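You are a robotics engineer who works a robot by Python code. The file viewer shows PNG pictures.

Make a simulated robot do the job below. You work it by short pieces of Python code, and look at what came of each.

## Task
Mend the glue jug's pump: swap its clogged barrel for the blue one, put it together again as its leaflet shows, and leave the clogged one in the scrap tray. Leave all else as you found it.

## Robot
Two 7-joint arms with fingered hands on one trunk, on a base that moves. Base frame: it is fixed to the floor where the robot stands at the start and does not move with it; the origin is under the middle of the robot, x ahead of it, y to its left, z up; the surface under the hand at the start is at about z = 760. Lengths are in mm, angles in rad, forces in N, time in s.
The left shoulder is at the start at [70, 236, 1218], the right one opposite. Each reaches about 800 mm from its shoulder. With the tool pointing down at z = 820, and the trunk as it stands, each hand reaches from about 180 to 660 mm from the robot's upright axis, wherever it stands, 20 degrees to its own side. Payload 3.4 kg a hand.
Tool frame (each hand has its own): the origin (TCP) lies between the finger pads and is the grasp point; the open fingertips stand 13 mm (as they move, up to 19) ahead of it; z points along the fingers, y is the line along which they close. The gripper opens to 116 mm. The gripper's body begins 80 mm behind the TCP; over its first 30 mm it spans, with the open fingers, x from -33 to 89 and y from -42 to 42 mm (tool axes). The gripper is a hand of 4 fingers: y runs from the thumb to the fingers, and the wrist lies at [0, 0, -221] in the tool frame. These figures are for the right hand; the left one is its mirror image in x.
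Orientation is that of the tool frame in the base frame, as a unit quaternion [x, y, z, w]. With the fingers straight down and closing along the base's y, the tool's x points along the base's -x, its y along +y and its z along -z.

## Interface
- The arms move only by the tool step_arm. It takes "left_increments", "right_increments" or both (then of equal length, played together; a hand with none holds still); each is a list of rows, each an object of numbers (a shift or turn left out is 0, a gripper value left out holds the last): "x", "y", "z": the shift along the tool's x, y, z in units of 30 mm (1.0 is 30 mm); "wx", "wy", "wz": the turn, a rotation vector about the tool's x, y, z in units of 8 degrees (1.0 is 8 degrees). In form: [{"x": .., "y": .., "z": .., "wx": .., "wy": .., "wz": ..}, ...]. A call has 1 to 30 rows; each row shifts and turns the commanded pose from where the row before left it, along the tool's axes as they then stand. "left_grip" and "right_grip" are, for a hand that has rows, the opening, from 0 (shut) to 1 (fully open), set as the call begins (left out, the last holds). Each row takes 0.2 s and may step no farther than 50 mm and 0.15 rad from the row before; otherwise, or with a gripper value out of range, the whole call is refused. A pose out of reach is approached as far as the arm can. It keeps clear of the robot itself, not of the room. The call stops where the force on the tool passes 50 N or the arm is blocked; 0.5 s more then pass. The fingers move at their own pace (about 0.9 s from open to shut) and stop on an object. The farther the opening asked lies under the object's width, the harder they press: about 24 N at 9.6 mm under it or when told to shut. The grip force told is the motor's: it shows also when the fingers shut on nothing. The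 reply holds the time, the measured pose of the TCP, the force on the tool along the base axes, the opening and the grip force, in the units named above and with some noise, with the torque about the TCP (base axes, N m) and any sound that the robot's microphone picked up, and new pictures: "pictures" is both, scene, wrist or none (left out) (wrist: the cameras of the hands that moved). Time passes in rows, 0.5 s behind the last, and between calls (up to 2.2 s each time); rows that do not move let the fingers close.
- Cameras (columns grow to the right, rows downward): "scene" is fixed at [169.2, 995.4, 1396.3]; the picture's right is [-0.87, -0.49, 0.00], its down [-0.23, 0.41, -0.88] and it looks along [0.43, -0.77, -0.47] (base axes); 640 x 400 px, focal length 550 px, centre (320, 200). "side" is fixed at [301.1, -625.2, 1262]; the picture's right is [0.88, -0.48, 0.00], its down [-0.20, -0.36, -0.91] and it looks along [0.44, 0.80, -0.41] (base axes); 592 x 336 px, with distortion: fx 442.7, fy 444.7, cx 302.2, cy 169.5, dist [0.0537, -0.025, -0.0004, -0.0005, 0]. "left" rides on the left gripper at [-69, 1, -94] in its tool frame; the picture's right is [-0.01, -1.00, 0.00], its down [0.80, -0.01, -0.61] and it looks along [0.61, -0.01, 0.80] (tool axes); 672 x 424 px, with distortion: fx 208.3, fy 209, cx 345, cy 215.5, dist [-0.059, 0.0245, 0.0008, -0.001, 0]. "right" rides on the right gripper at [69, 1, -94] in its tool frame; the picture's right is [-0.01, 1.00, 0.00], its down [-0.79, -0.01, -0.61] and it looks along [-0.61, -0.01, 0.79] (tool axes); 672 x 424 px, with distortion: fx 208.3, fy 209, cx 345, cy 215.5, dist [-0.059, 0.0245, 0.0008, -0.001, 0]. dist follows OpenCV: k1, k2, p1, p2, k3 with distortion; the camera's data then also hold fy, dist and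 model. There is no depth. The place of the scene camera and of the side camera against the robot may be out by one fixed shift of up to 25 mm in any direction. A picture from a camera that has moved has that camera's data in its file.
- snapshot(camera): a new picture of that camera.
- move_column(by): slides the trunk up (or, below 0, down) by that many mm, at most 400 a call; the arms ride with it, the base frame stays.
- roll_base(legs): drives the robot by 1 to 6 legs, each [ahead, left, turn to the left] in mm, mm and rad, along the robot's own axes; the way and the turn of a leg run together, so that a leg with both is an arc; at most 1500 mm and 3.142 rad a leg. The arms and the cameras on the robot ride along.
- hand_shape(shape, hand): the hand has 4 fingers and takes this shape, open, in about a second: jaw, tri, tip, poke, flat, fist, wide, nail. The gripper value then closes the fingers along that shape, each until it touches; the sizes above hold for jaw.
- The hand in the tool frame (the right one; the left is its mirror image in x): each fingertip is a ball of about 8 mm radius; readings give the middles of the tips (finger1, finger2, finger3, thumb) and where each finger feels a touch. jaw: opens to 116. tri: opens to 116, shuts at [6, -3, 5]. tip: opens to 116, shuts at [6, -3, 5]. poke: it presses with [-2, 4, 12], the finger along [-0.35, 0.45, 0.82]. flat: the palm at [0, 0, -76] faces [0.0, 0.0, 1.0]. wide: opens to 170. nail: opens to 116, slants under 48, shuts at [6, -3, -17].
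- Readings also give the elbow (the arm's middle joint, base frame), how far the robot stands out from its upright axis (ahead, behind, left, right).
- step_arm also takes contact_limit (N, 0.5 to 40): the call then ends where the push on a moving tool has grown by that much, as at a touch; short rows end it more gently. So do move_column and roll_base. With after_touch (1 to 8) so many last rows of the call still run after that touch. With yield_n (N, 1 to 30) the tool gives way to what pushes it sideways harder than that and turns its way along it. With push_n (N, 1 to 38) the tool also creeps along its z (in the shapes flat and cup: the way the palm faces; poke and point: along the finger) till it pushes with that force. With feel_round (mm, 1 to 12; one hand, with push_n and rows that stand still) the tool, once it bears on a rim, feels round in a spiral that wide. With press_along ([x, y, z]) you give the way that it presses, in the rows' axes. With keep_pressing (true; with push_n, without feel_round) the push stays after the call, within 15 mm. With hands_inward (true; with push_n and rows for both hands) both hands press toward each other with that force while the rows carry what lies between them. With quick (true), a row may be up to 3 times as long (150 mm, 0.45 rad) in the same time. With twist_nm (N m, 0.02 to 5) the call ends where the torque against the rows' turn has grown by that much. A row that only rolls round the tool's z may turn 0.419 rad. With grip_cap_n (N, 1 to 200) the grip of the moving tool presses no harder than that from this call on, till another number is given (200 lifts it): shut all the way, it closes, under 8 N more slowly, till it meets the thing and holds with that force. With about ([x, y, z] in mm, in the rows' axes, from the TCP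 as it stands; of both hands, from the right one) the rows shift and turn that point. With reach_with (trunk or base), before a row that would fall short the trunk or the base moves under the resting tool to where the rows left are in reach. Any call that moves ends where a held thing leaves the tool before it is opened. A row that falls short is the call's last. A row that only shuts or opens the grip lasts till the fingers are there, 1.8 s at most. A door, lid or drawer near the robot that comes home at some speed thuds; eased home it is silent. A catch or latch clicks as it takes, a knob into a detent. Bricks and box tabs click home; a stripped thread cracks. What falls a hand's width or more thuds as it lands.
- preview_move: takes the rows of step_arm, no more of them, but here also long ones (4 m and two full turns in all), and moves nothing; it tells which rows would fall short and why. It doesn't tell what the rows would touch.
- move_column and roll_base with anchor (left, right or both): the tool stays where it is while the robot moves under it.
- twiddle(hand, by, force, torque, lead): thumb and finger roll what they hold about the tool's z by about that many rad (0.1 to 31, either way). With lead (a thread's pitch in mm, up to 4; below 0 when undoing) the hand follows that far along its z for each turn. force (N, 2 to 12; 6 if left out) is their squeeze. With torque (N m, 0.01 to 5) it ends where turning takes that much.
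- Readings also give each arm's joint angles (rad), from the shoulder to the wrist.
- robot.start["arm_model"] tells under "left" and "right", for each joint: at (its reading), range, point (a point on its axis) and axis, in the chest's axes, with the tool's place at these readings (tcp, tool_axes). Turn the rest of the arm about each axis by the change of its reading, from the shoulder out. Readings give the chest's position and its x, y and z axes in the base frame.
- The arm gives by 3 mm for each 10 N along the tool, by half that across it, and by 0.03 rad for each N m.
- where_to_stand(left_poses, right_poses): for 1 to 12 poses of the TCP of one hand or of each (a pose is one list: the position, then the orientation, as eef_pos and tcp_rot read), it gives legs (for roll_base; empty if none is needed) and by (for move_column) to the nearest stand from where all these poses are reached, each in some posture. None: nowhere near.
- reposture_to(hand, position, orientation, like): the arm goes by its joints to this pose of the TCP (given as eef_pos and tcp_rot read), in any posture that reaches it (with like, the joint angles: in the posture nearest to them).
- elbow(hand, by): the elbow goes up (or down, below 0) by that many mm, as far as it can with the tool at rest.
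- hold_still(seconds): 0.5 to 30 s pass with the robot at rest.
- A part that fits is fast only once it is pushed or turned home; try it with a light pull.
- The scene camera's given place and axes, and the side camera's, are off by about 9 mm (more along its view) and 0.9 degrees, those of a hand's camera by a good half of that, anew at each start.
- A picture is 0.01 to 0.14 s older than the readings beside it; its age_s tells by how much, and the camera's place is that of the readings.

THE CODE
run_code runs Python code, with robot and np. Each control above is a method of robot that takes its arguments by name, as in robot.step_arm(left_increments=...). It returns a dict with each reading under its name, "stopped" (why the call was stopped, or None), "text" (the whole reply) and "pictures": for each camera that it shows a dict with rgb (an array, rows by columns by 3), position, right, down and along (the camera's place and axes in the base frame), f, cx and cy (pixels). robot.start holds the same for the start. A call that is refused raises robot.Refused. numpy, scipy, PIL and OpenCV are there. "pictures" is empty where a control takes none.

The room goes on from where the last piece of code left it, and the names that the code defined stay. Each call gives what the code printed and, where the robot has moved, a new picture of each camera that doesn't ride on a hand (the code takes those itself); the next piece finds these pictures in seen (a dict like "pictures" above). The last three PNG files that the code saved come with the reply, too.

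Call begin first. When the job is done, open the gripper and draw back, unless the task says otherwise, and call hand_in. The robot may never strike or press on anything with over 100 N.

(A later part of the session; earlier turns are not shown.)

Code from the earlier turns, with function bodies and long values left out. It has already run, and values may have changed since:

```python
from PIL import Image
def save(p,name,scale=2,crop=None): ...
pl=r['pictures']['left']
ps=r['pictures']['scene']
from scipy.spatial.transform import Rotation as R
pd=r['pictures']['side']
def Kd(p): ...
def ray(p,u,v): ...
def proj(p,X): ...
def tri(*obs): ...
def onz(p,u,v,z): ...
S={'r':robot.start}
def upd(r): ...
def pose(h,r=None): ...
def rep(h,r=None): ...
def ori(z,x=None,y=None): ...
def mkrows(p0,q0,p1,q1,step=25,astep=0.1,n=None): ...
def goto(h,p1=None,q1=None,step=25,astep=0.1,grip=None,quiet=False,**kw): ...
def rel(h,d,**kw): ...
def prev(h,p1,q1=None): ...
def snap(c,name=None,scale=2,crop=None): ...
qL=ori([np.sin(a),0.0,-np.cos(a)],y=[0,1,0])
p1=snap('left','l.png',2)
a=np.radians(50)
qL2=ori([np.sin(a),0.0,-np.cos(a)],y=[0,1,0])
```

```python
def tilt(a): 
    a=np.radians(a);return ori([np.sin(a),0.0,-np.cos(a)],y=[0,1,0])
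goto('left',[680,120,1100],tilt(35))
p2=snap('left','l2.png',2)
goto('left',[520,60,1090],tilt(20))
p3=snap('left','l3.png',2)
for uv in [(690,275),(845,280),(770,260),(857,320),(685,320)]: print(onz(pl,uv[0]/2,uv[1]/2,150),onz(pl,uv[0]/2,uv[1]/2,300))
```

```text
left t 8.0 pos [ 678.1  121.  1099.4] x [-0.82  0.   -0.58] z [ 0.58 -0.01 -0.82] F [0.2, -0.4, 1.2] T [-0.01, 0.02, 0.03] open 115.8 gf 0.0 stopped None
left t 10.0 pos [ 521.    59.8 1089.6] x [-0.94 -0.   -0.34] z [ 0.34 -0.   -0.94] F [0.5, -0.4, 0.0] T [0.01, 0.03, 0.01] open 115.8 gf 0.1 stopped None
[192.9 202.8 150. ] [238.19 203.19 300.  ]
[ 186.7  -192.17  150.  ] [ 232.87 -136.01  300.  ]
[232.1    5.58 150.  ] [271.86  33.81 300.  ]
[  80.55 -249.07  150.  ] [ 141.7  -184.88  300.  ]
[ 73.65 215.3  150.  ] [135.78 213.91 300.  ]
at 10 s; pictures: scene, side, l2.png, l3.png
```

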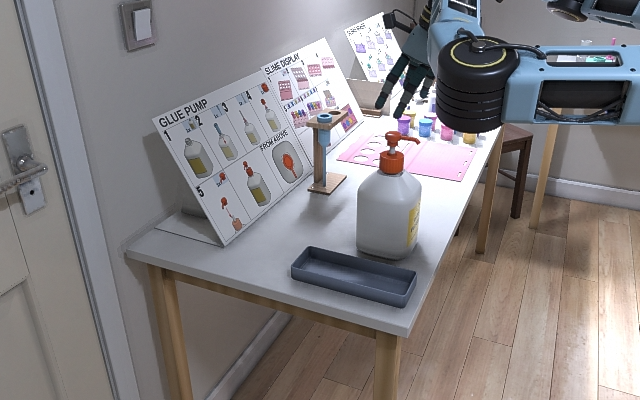

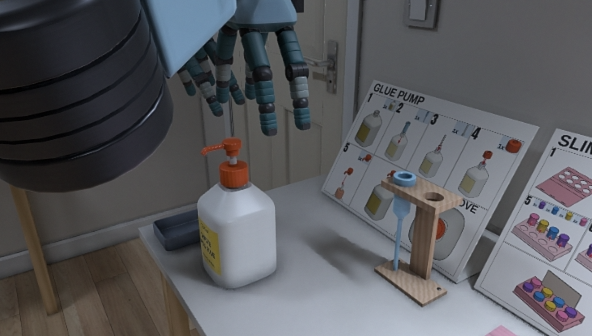

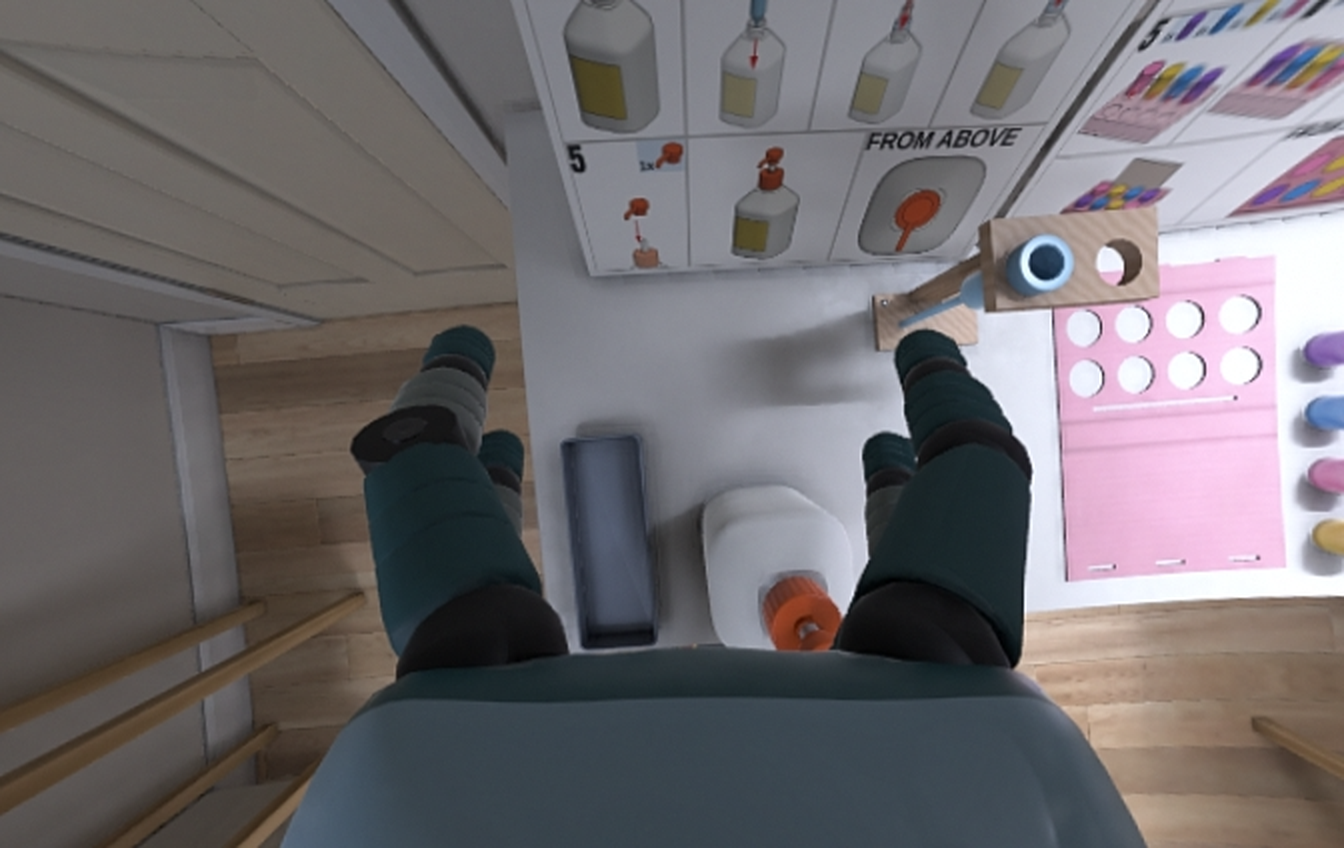

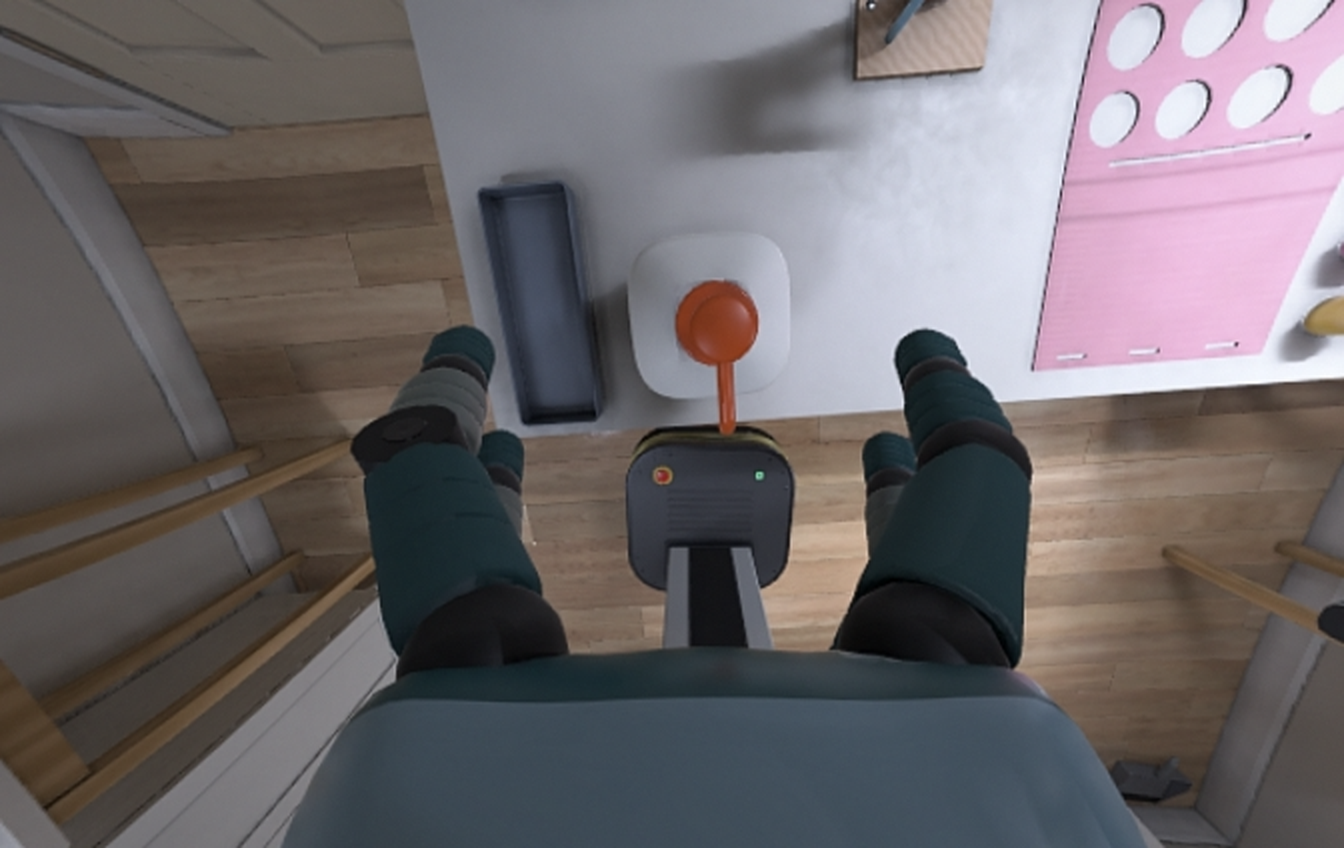

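```python
for nm,uv in dict(left=(628,312),right=(791,310),back=(708,232),front=(712,398)).items(): print(nm,onz(p3,uv[0]/2,uv[1]/2,885))
for nm,uv in dict(hl=(689,325),hr=(758,325),hb=(723,289),hf=(723,362),noz=(727,432)).items(): print(nm,onz(p3,uv[0]/2,uv[1]/2,1001))
print('blue top',tri((p1,1247/2,527/2),(p2,1043/2,262/2)))
print('tray',[ (tri((p2,a/2,b/2),(p3,c/2,d/2))) for a,b,c,d in [(563,441,480,189),(640,435,568,183),(584,646,523,422),(657,643,601,419)]])
for sh in ['tri','tip','jaw']:
    upd(robot.hand_shape(shape=sh,hand='right'))
    for g in [0.6,0.4,0.25,0.1,0.0]:
        r=upd(robot.step_arm(right_increments=[{}]*3,right_grip=g))
        print(sh,g,r['right_opening'],r['right_fingertips'])
        if g==0.25 and sh!='jaw': snap('right','r_%s.png'%sh,2)
r=upd(robot.step_arm(right_increments=[{}]*3,right_grip=1.0))
```

```text
left [545.97 104.93 885.  ]
right [549.07 -14.91 885.  ]
back [600.99  47.42 885.  ]
front [482.18  41.57 885.  ]
hl [ 543.34   60.18 1001.  ]
hr [ 543.82   27.78 1001.  ]
hb [ 559.67   44.76 1001.  ]
hf [ 526.26   43.66 1001.  ]
noz [ 491.16   40.42 1001.  ]
blue top (array([ 784.82, -113.34,  949.13]), [2.0, 2.0])
tray [(array([653.12, 254.24, 776.25]), [0.2, 0.2]), (array([659.49, 173.36, 770.6 ]), [0.5, 0.5]), (array([430.76, 234.08, 778.88]), [1.1, 1.1]), (array([431.68, 153.9 , 771.13]), [0.6, 0.6])]
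tri 0.6 71.0 [[18.4, 42.8, 5.1], [-18.9, 42.9, 5.0], [-18.8, -42.5, 5.2], [19.0, -42.8, 4.8]]
tri 0.4 46.7 [[18.8, 31.8, 3.5], [-18.7, 30.8, 4.2], [-19.2, -31.0, 3.4], [18.7, -30.7, 4.4]]
tri 0.25 28.5 [[18.7, 21.5, 4.0], [-19.0, 22.1, 3.3], [-18.7, -22.0, 3.9], [19.1, -21.5, 4.6]]
tri 0.1 12.5 [[19.5, 12.7, 4.1], [-19.5, 12.7, 4.1], [-19.0, -13.1, 4.0], [18.6, -13.8, 3.8]]
tri 0.0 0.3 [[18.8, 5.8, 3.6], [-18.7, 4.9, 3.2], [-18.7, -4.6, 2.3], [19.1, -3.2, 4.6]]
tip 0.6 68.5 [[19.5, 43.0, 5.0], [-18.9, 42.9, 4.9], [-18.8, -43.3, 5.2], [20.0, -42.2, 4.3]]
tip 0.4 45.0 [[18.9, 30.8, 4.7], [-19.2, 31.1, 5.2], [-19.2, -30.9, 5.3], [18.1, -30.8, 5.2]]
tip 0.25 28.0 [[19.1, 22.4, 4.5], [-19.2, 22.4, 5.7], [-18.8, -21.8, 5.1], [19.4, -21.8, 4.6]]
tip 0.1 10.3 [[19.3, 13.1, 4.1], [-18.9, 13.0, 3.6], [-19.0, -12.4, 3.4], [19.1, -12.5, 5.0]]
tip 0.0 0.0 [[19.4, 5.1, 4.4], [-18.8, 4.8, 3.7], [-18.4, -5.7, 3.9], [18.7, -3.9, 4.0]]
jaw 0.6 69.2 [[18.7, 43.6, 5.8], [-19.1, 43.6, 3.5], [-19.4, -42.3, 4.0], [18.2, -41.8, 5.5]]
jaw 0.4 45.4 [[18.9, 30.6, 5.8], [-18.9, 30.7, 5.0], [-18.6, -31.5, 4.5], [17.9, -31.4, 4.6]]
jaw 0.25 28.8 [[19.0, 22.2, 5.2], [-19.0, 21.6, 5.0], [-18.6, -21.9, 5.2], [19.3, -21.3, 5.3]]
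jaw 0.1 11.6 [[19.2, 13.8, 5.3], [-18.5, 12.6, 4.6], [-19.5, -12.3, 5.5], [18.7, -14.1, 4.1]]
jaw 0.0 0.1 [[18.7, 5.1, 4.4], [-18.4, 4.7, 4.1], [-18.6, -4.8, 4.0], [19.0, -4.5, 3.2]]
at 37 s; pictures: scene, side, r_tri.png, r_tip.png
```

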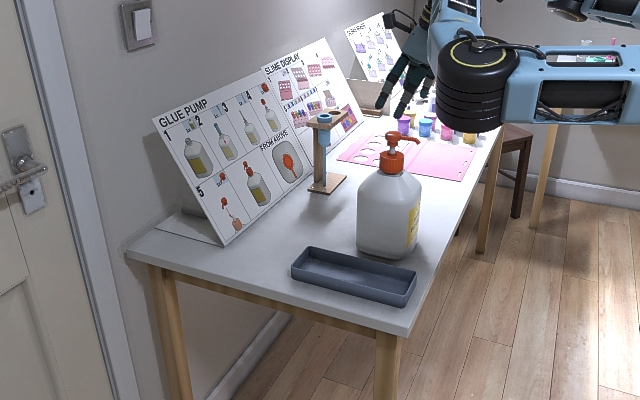

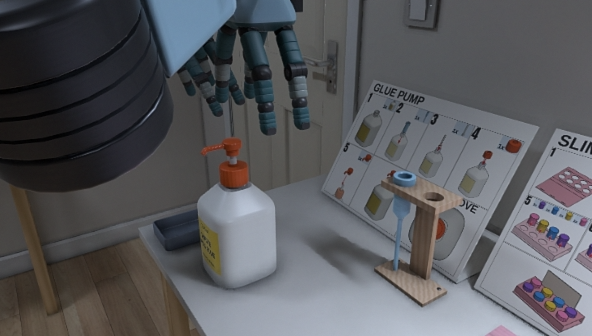

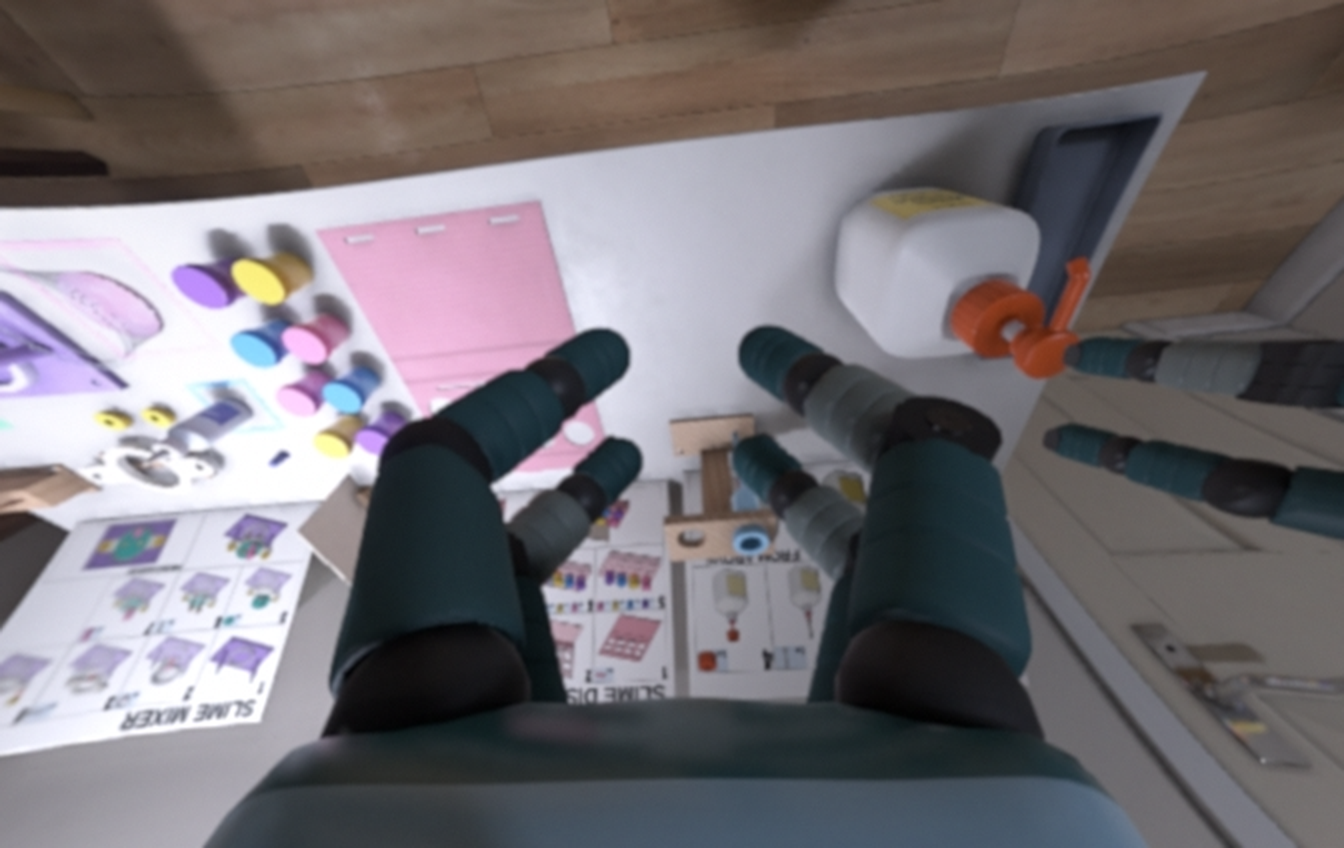

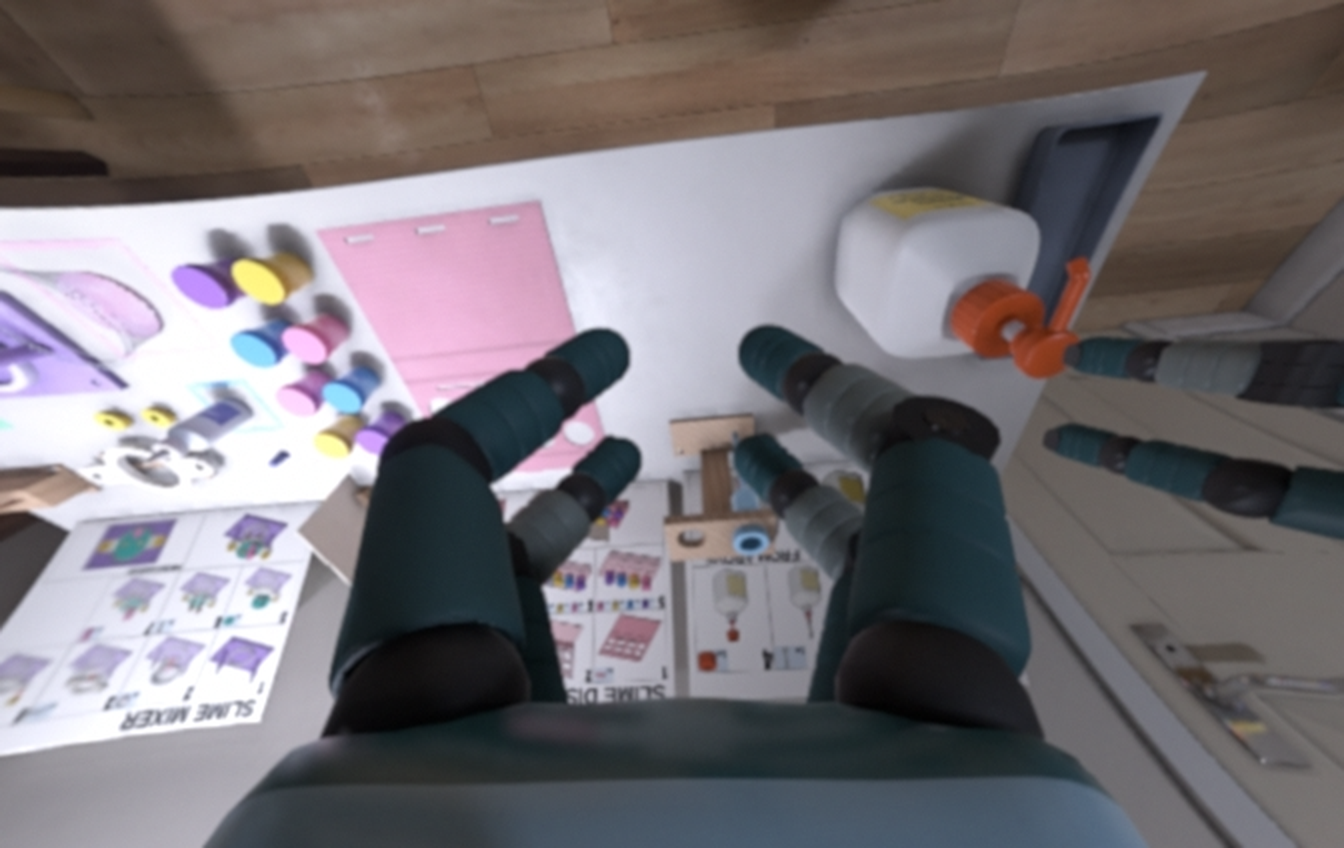

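```python
print(tri((pl,723/2,312/2),(p3,662/2,475/2)),tri((pl,822/2,313/2),(p3,759/2,476/2)))
for z in (150,200,250): print(z,onz(p3,626/2,490/2,z),onz(p3,795/2,490/2,z),onz(p3,705/2,428/2,z-50))
# table leg
print('leg',tri((ps,387,345),(pd,172,300)))
for uv in [(376,340),(402,342)]: print(onz(ps,*uv,715))
def P(p,q): return [float(v) for v in p]+[float(v) for v in q.as_quat()]
def down(yaw):  # yaw: direction of the tool x in base, degrees
    a=np.radians(yaw);return ori([0,0,-1],x=[np.cos(a),np.sin(a),0])
rp=[P([543,44,950],down(180)),P([543,44,1175],down(180)),P([785,-113,945],down(180)),P([785,-113,1165],down(180)),P([790,-177,945],down(180)),P([790,-177,1165],down(180)),P([560,-120,770],down(180))]
a=np.radians(25)
qJ=ori([0.07*np.cos(a),-np.cos(a),-np.sin(a)],x=[0,0,-1])
lp=[P([543,50,850],qJ),P([535,180,910],qJ)]
print(robot.where_to_stand(left_poses=lp,right_poses=rp))
```

```text
(array([132.71, 122.58, 234.37]), [2.6, 2.6]) (array([ 129.82, -123.6 ,  226.25]), [1.7, 1.7])
150 [ 52.78 228.77 150.  ] [  57.27 -240.8   150.  ] [218.89  11.89 100.  ]
200 [ 76.62 220.76 200.  ] [  80.9  -226.47  200.  ] [234.11  14.09 150.  ]
250 [100.46 212.75 250.  ] [ 104.53 -212.15  250.  ] [249.33  16.29 200.  ]
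leg (array([443.18, 188.  , 608.34]), [20.7, 20.7])
[447.24 291.42 715.  ]
[404.75 273.6  715.  ]
{'stopped': None, 'text': 'legs: [[225.0, 0.0, 0.0], [0.0, 0.0, 0.262]]\nby: 0.0', 'legs': [[225.0, 0.0, 0.0], [0.0, 0.0, 0.262]], 'by': 0.0, 'pictures': {}}
at 37 s; pictures: scene, side
```

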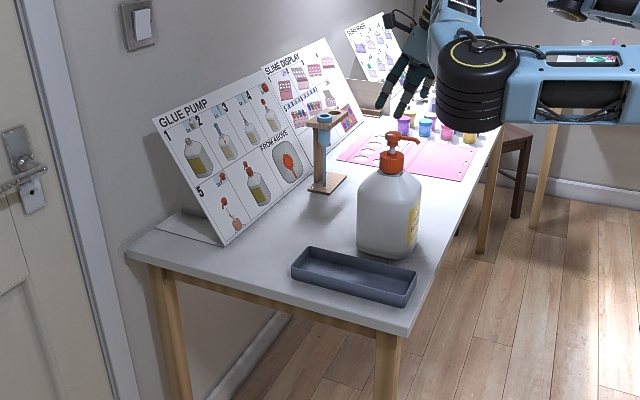

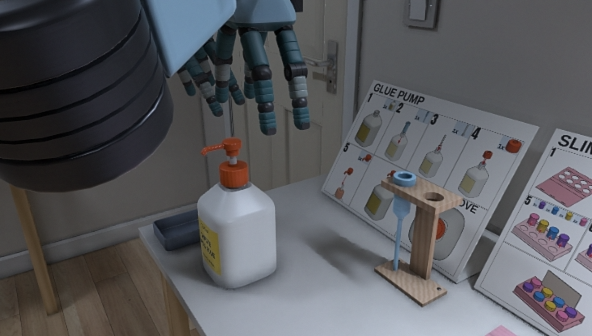

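```python
goto('left',[420,260,1100],tilt(20))
r=upd(robot.move_column(by=50))
r=upd(robot.roll_base(legs=[[210,-40,0],[0,0,0.24]],contact_limit=10))
print(r['text'])
```

```text
left t 39.8 pos [ 421.4  260.1 1099.9] x [-0.94  0.   -0.34] z [ 0.34  0.01 -0.94] F [0.4, -0.1, 0.1] T [0.01, -0.02, 0.01] open 115.8 gf 0.0 stopped None
t: 47.9
left_eef_pos: [554.5, 313.0, 1149.9]
left_tcp_rot: [-0.12, 0.978, 0.024, 0.172]
left_wrist_force: [0.2, 0.1, -0.3]
left_ft_torque: [0.03, -0.02, 0.0]
left_opening: 115.8
left_finger_force: 0.2
left_shape: jaw
left_fingertips: [[-18.3, 66.6, 5.0], [19.1, 65.5, 5.2], [19.1, -65.9, 4.9], [-19.8, -66.4, 5.1]]
left_joint angles: [1.344, 1.286, -1.004, 2.309, -1.681, 1.686, -0.599]
left_elbow: [256.6, 477.9, 1266.0]
right_eef_pos: [732.7, -91.1, 1183.8]
right_tcp_rot: [-0.121, 0.993, -0.001, -0.001]
right_wrist_force: [1.0, 0.9, 0.3]
right_ft_torque: [0.03, -0.01, -0.01]
right_opening: 115.3
right_finger_force: 0.0
right_shape: jaw
right_fingertips: [[19.0, 66.3, 5.9], [-18.5, 66.5, 5.2], [-18.0, -65.3, 5.3], [18.7, -66.2, 5.1]]
right_joint angles: [1.545, 0.637, -1.119, 1.571, -1.595, 2.007, 2.496]
right_elbow: [596.2, -333.8, 1278.7]
trunk travel left (down, up): [-779.0, 161.0]
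robot x, y, heading: [207.8, -38.6, 0.241]
stands out: [547.0, 263.0, 562.0, 452.0]
chest position: [211.2, -38.2, 1272.0]
chest axes: [[0.9711, 0.2387, -0.0026], [-0.2387, 0.9711, -0.0007], [0.0023, 0.0013, 1.0]]
at 48 s; pictures: scene, side
```

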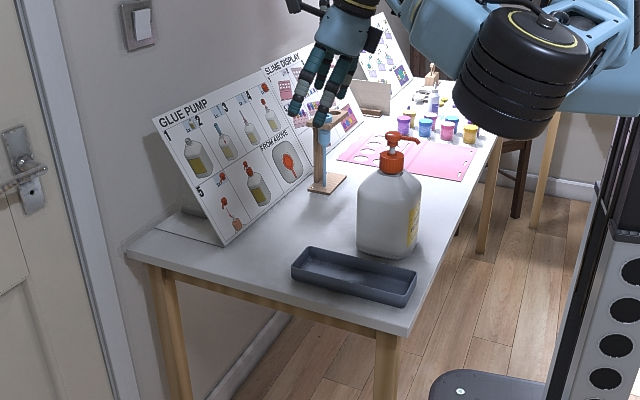

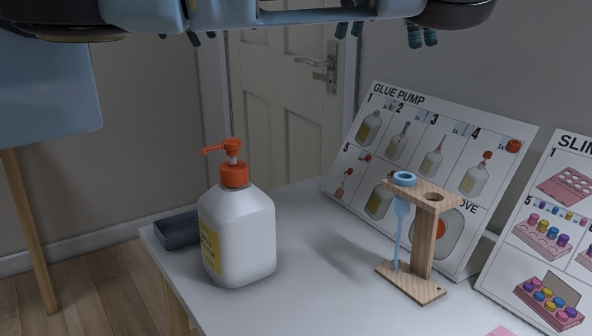

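```python
PICS={}
def hsnap(h,key):
    r=robot.snapshot(camera=h);p=dict(r['pictures'][h])
    if h+'_eef_pos' in r: upd(r)
    p['tp'],p['tq']=pose(h);p['h']=h;PICS[key]=p;return p
def mosaic(items,name,cols=2):
    ims=[]
    for p,crop,sc in items:
        im=Image.fromarray(np.asarray(p['rgb']).astype(np.uint8)).crop(crop);ims.append(im.resize((int(im.width*sc),int(im.height*sc)),Image.LANCZOS))
    w=max(i.width for i in ims);hh=max(i.height for i in ims);rows=(len(ims)+cols-1)//cols
    M=Image.new('RGB',(w*cols,hh*rows))
    for k,i in enumerate(ims):M.paste(i,((k%cols)*w,(k//cols)*hh))
    M.save(name)
print(robot.snapshot(camera='right').keys())
goto('right',[785,-113,1100],down(190))
goto('right',[785,-113,1010],down(190)); hsnap('right','b190')
for y in (280,370,460):
    goto('right',[785,-113,1010],down(y),astep=0.14); hsnap('right','b%d'%y); print(S['r']['right_joint angles'])
mosaic([(PICS['b%d'%y],(0,0,672,424),1.2) for y in (190,280,370,460)],'m.png')
```

```text
dict_keys(['stopped', 'text', 'taken', 'pictures'])
right t 49.6 pos [ 784.3 -113.7 1098.9] x [-0.99 -0.17 -0.  ] z [ 0.  0. -1.] F [0.2, -0.5, 1.1] T [-0.02, 0.03, 0.02] open 115.3 gf 0.0 stopped None
right t 50.9 pos [ 785.8 -111.6 1011.2] x [-0.99 -0.17  0.  ] z [-0. -0. -1.] F [0.9, 0.0, 0.6] T [0.02, -0.03, -0.04] open 115.3 gf 0.1 stopped None
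right t 54.0 pos [ 785.7 -113.3 1008.2] x [ 0.18 -0.98  0.  ] z [ 0. -0. -1.] F [-0.3, -0.4, -0.1] T [0.01, -0.01, 0.02] open 115.3 gf 0.0 stopped None
[1.419, 0.703, -1.477, 1.443, -1.688, 1.55, 0.798]
right t 56.9 pos [ 784.9 -114.3 1013.3] x [0.99 0.17 0.  ] z [ 0.  0. -1.] F [0.2, -0.4, -0.1] T [0.01, 0.02, 0.02] open 115.3 gf 0.2 stopped None
[1.464, 0.712, -1.525, 1.456, -1.653, 1.531, -0.757]
right t 60.0 pos [ 784.7 -112.3 1008.7] x [-0.18  0.98  0.  ] z [-0. -0. -1.] F [0.6, 0.7, 0.2] T [-0.03, 0.03, 0.0] open 115.3 gf 0.1 stopped None
[1.48, 0.7, -1.562, 1.438, -1.632, 1.513, -2.337]
at 60 s; pictures: scene, side, m.png
```

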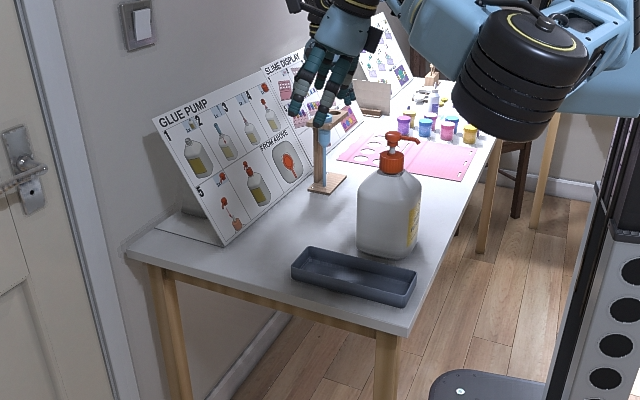

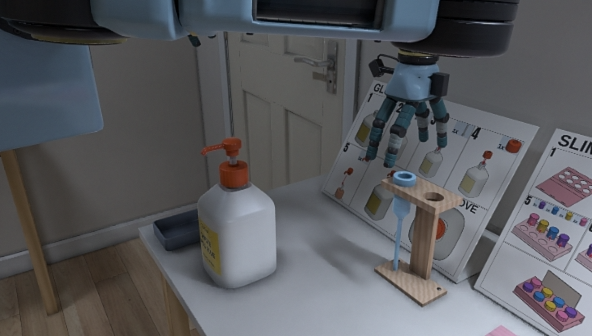

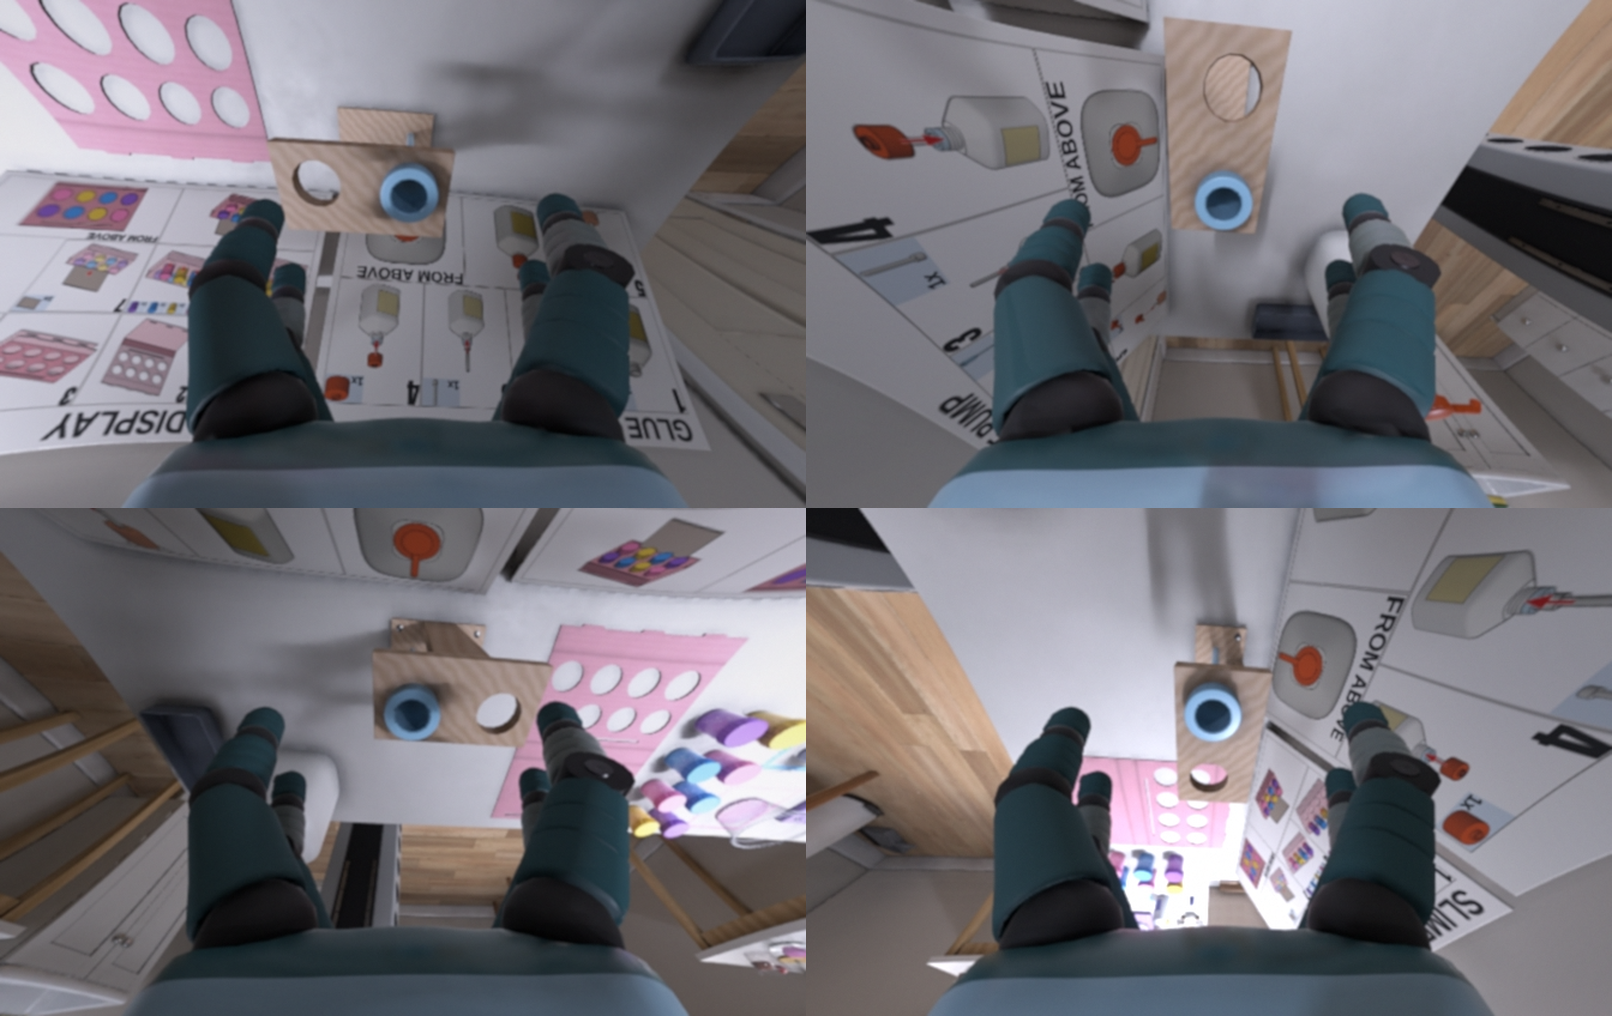

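```python
from PIL import ImageDraw
def zoom(p,crop,sc,marks=None,grid=10,gamma=1.0):
    a=np.asarray(p['rgb']).astype(np.float32)
    if gamma!=1.0:a=255*(a/255)**gamma
    im=Image.fromarray(a.astype(np.uint8)).crop(crop);im=im.resize((int(im.width*sc),int(im.height*sc)),Image.BICUBIC)
    d=ImageDraw.Draw(im)
    if grid:
        for u in range((crop[0]//grid+1)*grid,crop[2],grid):
            x=(u+0.5-crop[0])*sc;d.line([x,0,x,6],fill=(255,255,0))
            if u%(2*grid)==0:d.text((x-8,8),str(u),fill=(255,0,0))
        for v in range((crop[1]//grid+1)*grid,crop[3],grid):
            y=(v+0.5-crop[1])*sc;d.line([0,y,6,y],fill=(255,255,0))
            if v%(2*grid)==0:d.text((8,y-5),str(v),fill=(255,0,0))
    if marks is not None:
        for u,v in marks:
            x=(u+0.5-crop[0])*sc;y=(v+0.5-crop[1])*sc;d.ellipse([x-1.2,y-1.2,x+1.2,y+1.2],fill=(0,255,0))
    return im
def tile(ims,name,cols=2):
    w=max(i.width for i in ims);hh=max(i.height for i in ims);rows=(len(ims)+cols-1)//cols
    M=Image.new('RGB',(w*cols,hh*rows))
    for k,i in enumerate(ims):M.paste(i,((k%cols)*w,(k//cols)*hh))
    M.save(name)
CR={190:(210,70,390,210),280:(280,0,420,200),370:(300,80,480,210),460:(290,90,410,260)}
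tile([zoom(PICS['b%d'%y],CR[y],4) for y in CR],'m.png')
for y in CR: print(PICS['b%d'%y]['position'],PICS['b%d'%y]['tp'])
r=upd(robot.hold_still(seconds=1));rep('right')
```

```text
[ 717.  -123.7 1106.3] [ 785.8 -111.6 1011.2]
[ 797.2 -182.  1104.1] [ 785.7 -113.3 1008.2]
[ 852.7 -101.2 1108.1] [ 784.9 -114.3 1013.3]
[ 772.4  -43.  1103.7] [ 784.7 -112.3 1008.7]
right t 61.0 pos [ 784.5 -112.2 1008.7] x [-0.17  0.98  0.  ] z [-0. -0. -1.] F [-0.2, 0.0, -0.9] T [0.0, 0.04, -0.01] open 115.3 gf 0.0 stopped None
at 61 s; pictures: scene, side, m.png
```

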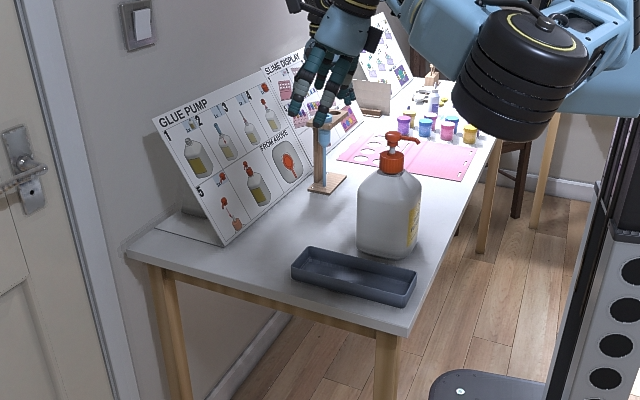

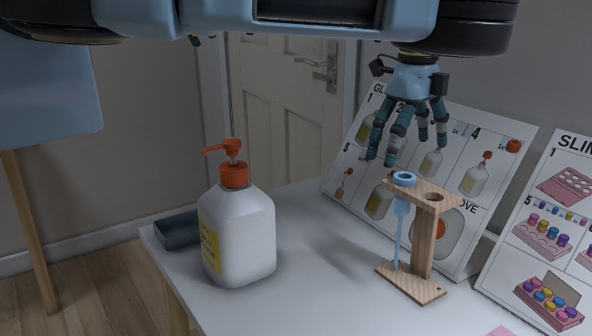

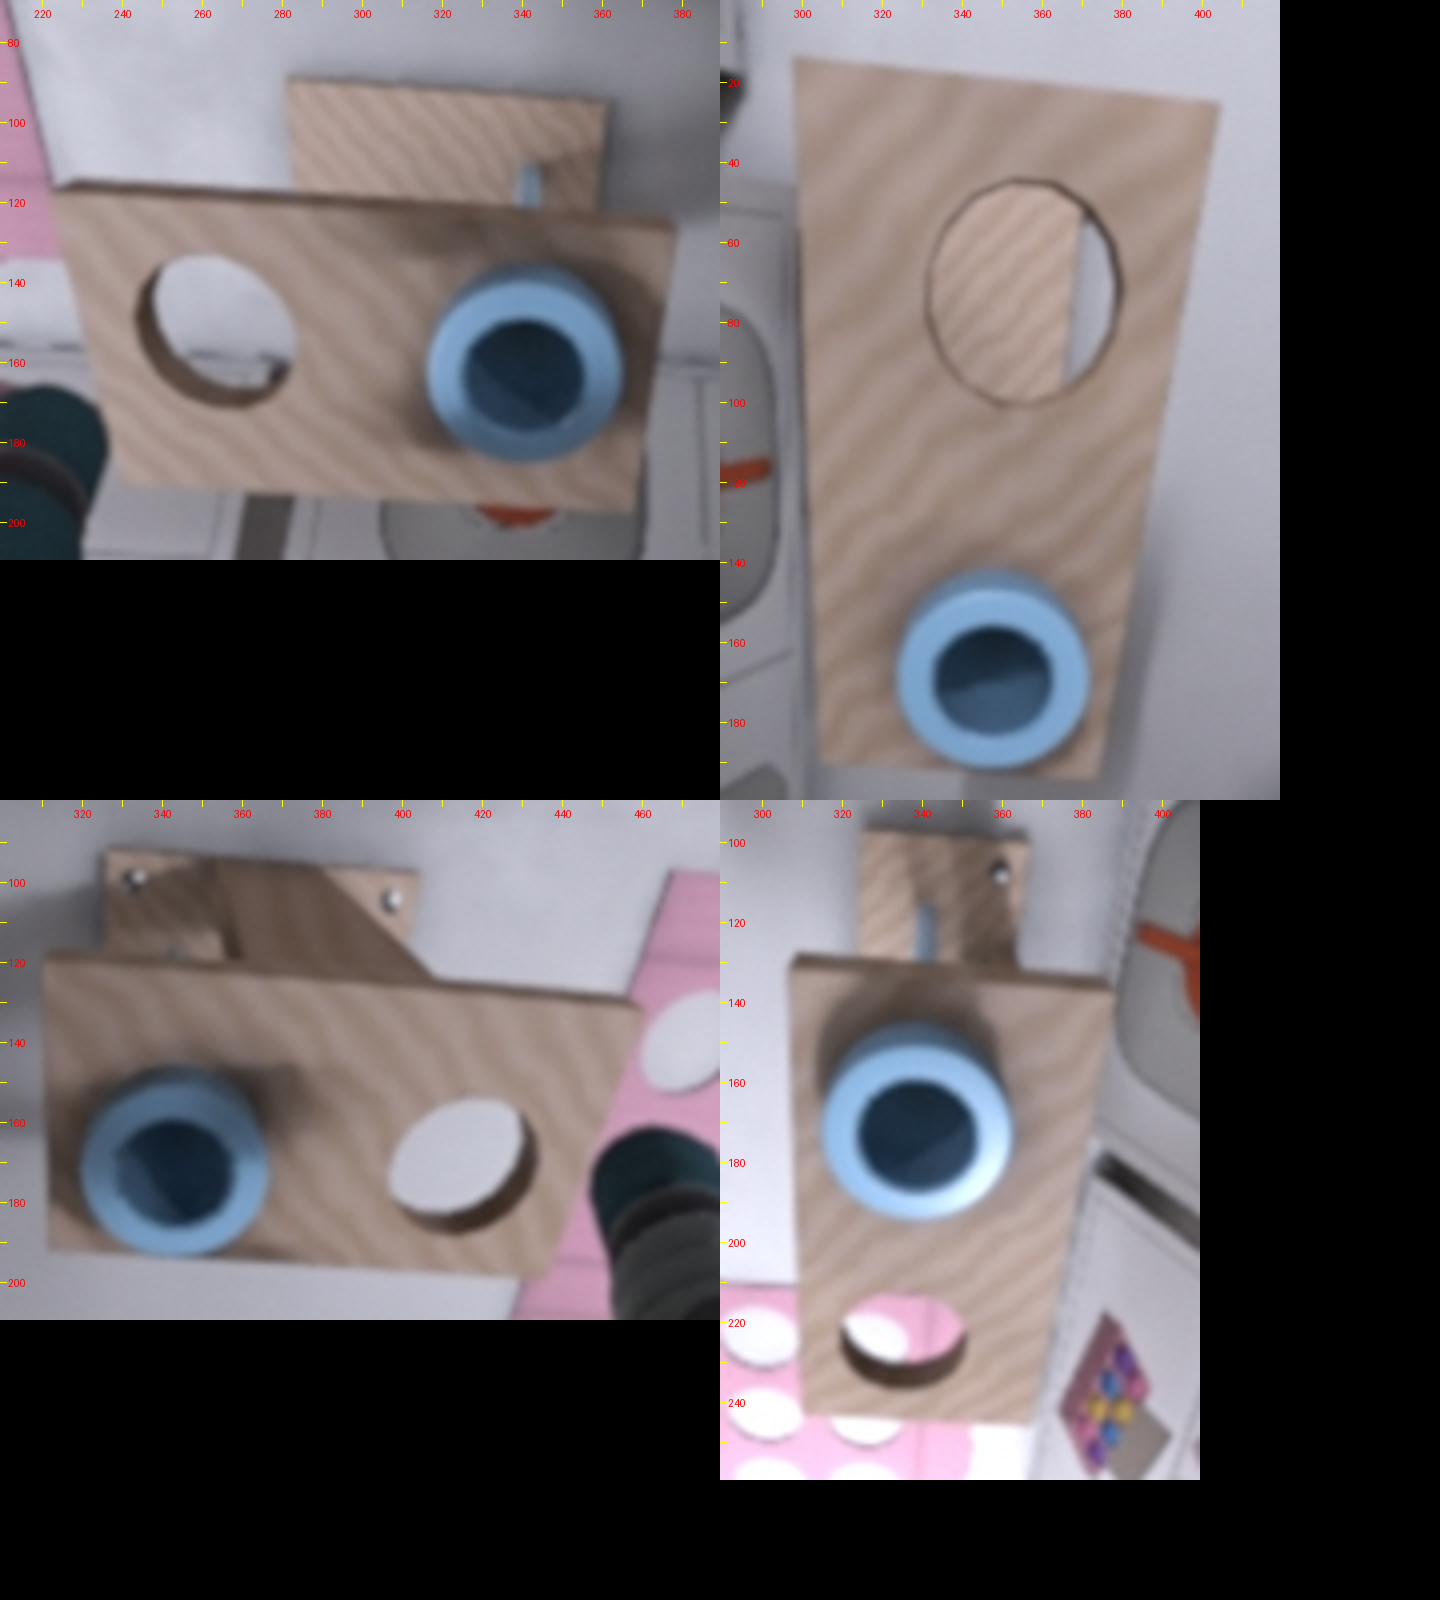

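```python
from scipy.optimize import least_squares
OBS=[]
def addobs(key,crop,off,sc,d):
    for n,(x,y) in d.items(): OBS.append((key,n,crop[0]+(x-off[0])/sc-0.5,crop[1]+(y-off[1])/sc-0.5))
addobs('b190',CR[190],(0,0),4,dict(A=(52,190),B=(677,228),C=(633,512),D=(121,483),ring=(524,375),hole=(216,331),bFL=(608,104)))
addobs('b280',CR[280],(720,0),4,dict(D=(793,57),A=(1221,103),B=(1099,778),C=(821,765),ring=(993,680),hole=(1023,292)))
addobs('b370',CR[370],(0,800),4,dict(C=(44,960),D=(643,1010),A=(546,1278),B=(48,1250),ring=(174,1173),hole=(463,1166),bBL=(107,852),scr=(133,880)))
addobs('b460',CR[460],(720,800),4,dict(B=(789,968),C=(1114,993),D=(1030,1424),A=(803,1413),ring=(917,1136),hole=(903,1341),bFL=(862,831),bBL=(1029,843),scr=(1000,873)))
CAL={'right':np.zeros(6),'left':np.zeros(6)}
def corr(p,c=None):
    if c is None:c=CAL.get(p.get('h'),np.zeros(6))
    M=np.stack([p['right'],p['down'],p['along']],1).astype(float)
    M=R.from_matrix(M).as_matrix()
    M2=M@R.from_rotvec(c[3:]).as_matrix()
    q=dict(p);q['position']=np.array(p['position'],float)+M@c[:3];q['right'],q['down'],q['along']=M2.T
    return q
def ba(h):
    obs=[o for o in OBS if PICS[o[0]]['h']==h]
    names=sorted({o[1] for o in obs if sum(1 for k in obs if k[1]==o[1])>1});obs=[o for o in obs if o[1] in names]
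    X0=np.array([tri(*[(PICS[k],u,v) for k,m,u,v in obs if m==n])[0] for n in names])
    def res(x):
        X=x[6:].reshape(-1,3);C={k:corr(PICS[k],x[:6]) for k in {o[0] for o in obs}}
        e=[proj(C[k],X[names.index(n)])[0]-[u,v] for k,n,u,v in obs]
        return np.r_[np.ravel(e)/0.6,x[:3]/3.5,x[3:6]/0.007]
    s=least_squares(res,np.r_[np.zeros(6),X0.ravel()],x_scale=np.r_[1,1,1,.01,.01,.01,np.ones(X0.size)])
    print('rms px',np.sqrt(np.mean((s.fun[:-6]*0.6)**2)),'cal',s.x[:3],np.degrees(s.x[3:6]))
    cov=np.linalg.inv(s.jac.T@s.jac);print('sd',np.sqrt(np.diag(cov))[:3],np.degrees(np.sqrt(np.diag(cov))[3:6]))
    CAL[h]=s.x[:6];P_={n:x for n,x in zip(names,s.x[6:].reshape(-1,3))}
    for n in names:print(n,P_[n])
    return P_
PT=ba('right')
prev('right',[543,44,1075],down(460))
```

```text
rms px 0.5063932088928436 cal [ 1.29  0.43 -1.15] [0.22 0.38 0.19]
sd [0.64 3.07 3.28] [0.26 0.26 0.33]
A [ 763.34 -206.5   941.95]
B [752.36 -89.52 942.57]
C [814.77 -83.73 943.47]
D [ 825.71 -200.78  942.03]
bBL [814.19 -83.21 762.72]
bFL [752.63 -89.18 764.39]
hole [ 787.15 -177.94  940.12]
ring [ 781.23 -114.29  954.  ]
scr [806.21 -94.39 763.  ]
every row is in reach
right fingertips at the last pose, as now bent (base frame): [[605.0, 73.0, 1070.0], [612.0, 36.0, 1070.0], [482.0, 13.0, 1070.0], [476.0, 50.0, 1070.0]]
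at 61 s; pictures: scene, side
```

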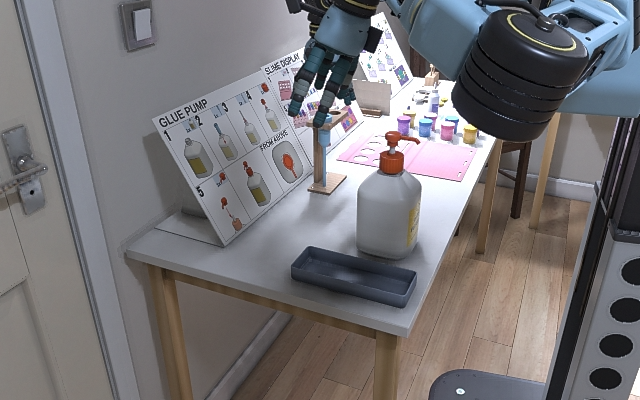

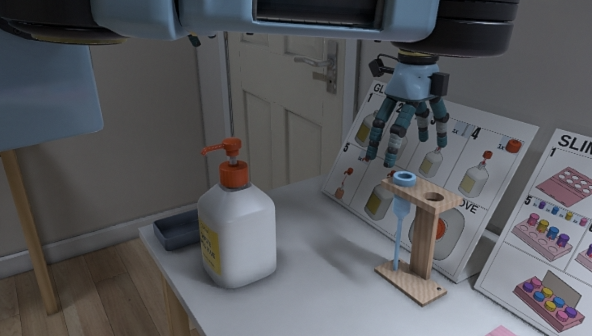

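```python
goto('right',[781,-130,1030],R.from_rotvec([0.6,0,0])*down(460)); hsnap('right','bt1')
goto('right',[760,-140,1030],R.from_rotvec([0,-0.6,0])*down(400)); hsnap('right','bt2')
ims=[]
for k in ('bt1','bt2'):
    uv=proj(corr(PICS[k]),np.array(list(PT.values())));c=uv[:4].mean(0).astype(int);CR[k]=(c[0]-100,max(0,c[1]-110),c[0]+100,max(0,c[1]-110)+220)
    ims.append(zoom(PICS[k],CR[k],4,uv))
tile(ims,'m.png');print(CR)
```

```text
right t 62.9 pos [ 782.5 -131.3 1029.6] x [-0.18  0.81  0.56] z [-0.01  0.57 -0.82] F [-1.2, -0.5, -0.4] T [0.0, -0.02, 0.01] open 115.3 gf 0.1 stopped None
right t 65.9 pos [ 758.5 -139.7 1030.5] x [0.63 0.64 0.44] z [ 0.57 -0.   -0.82] F [-0.7, 0.3, -1.0] T [0.03, 0.01, -0.03] open 115.3 gf 0.0 stopped None
{190: (210, 70, 390, 210), 280: (280, 0, 420, 200), 370: (300, 80, 480, 210), 460: (290, 90, 410, 260), 'bt1': (np.int64(238), np.int64(112), np.int64(438), np.int64(332)), 'bt2': (np.int64(225), np.int64(64), np.int64(425), np.int64(284))}
at 66 s; pictures: scene, side, m.png
```

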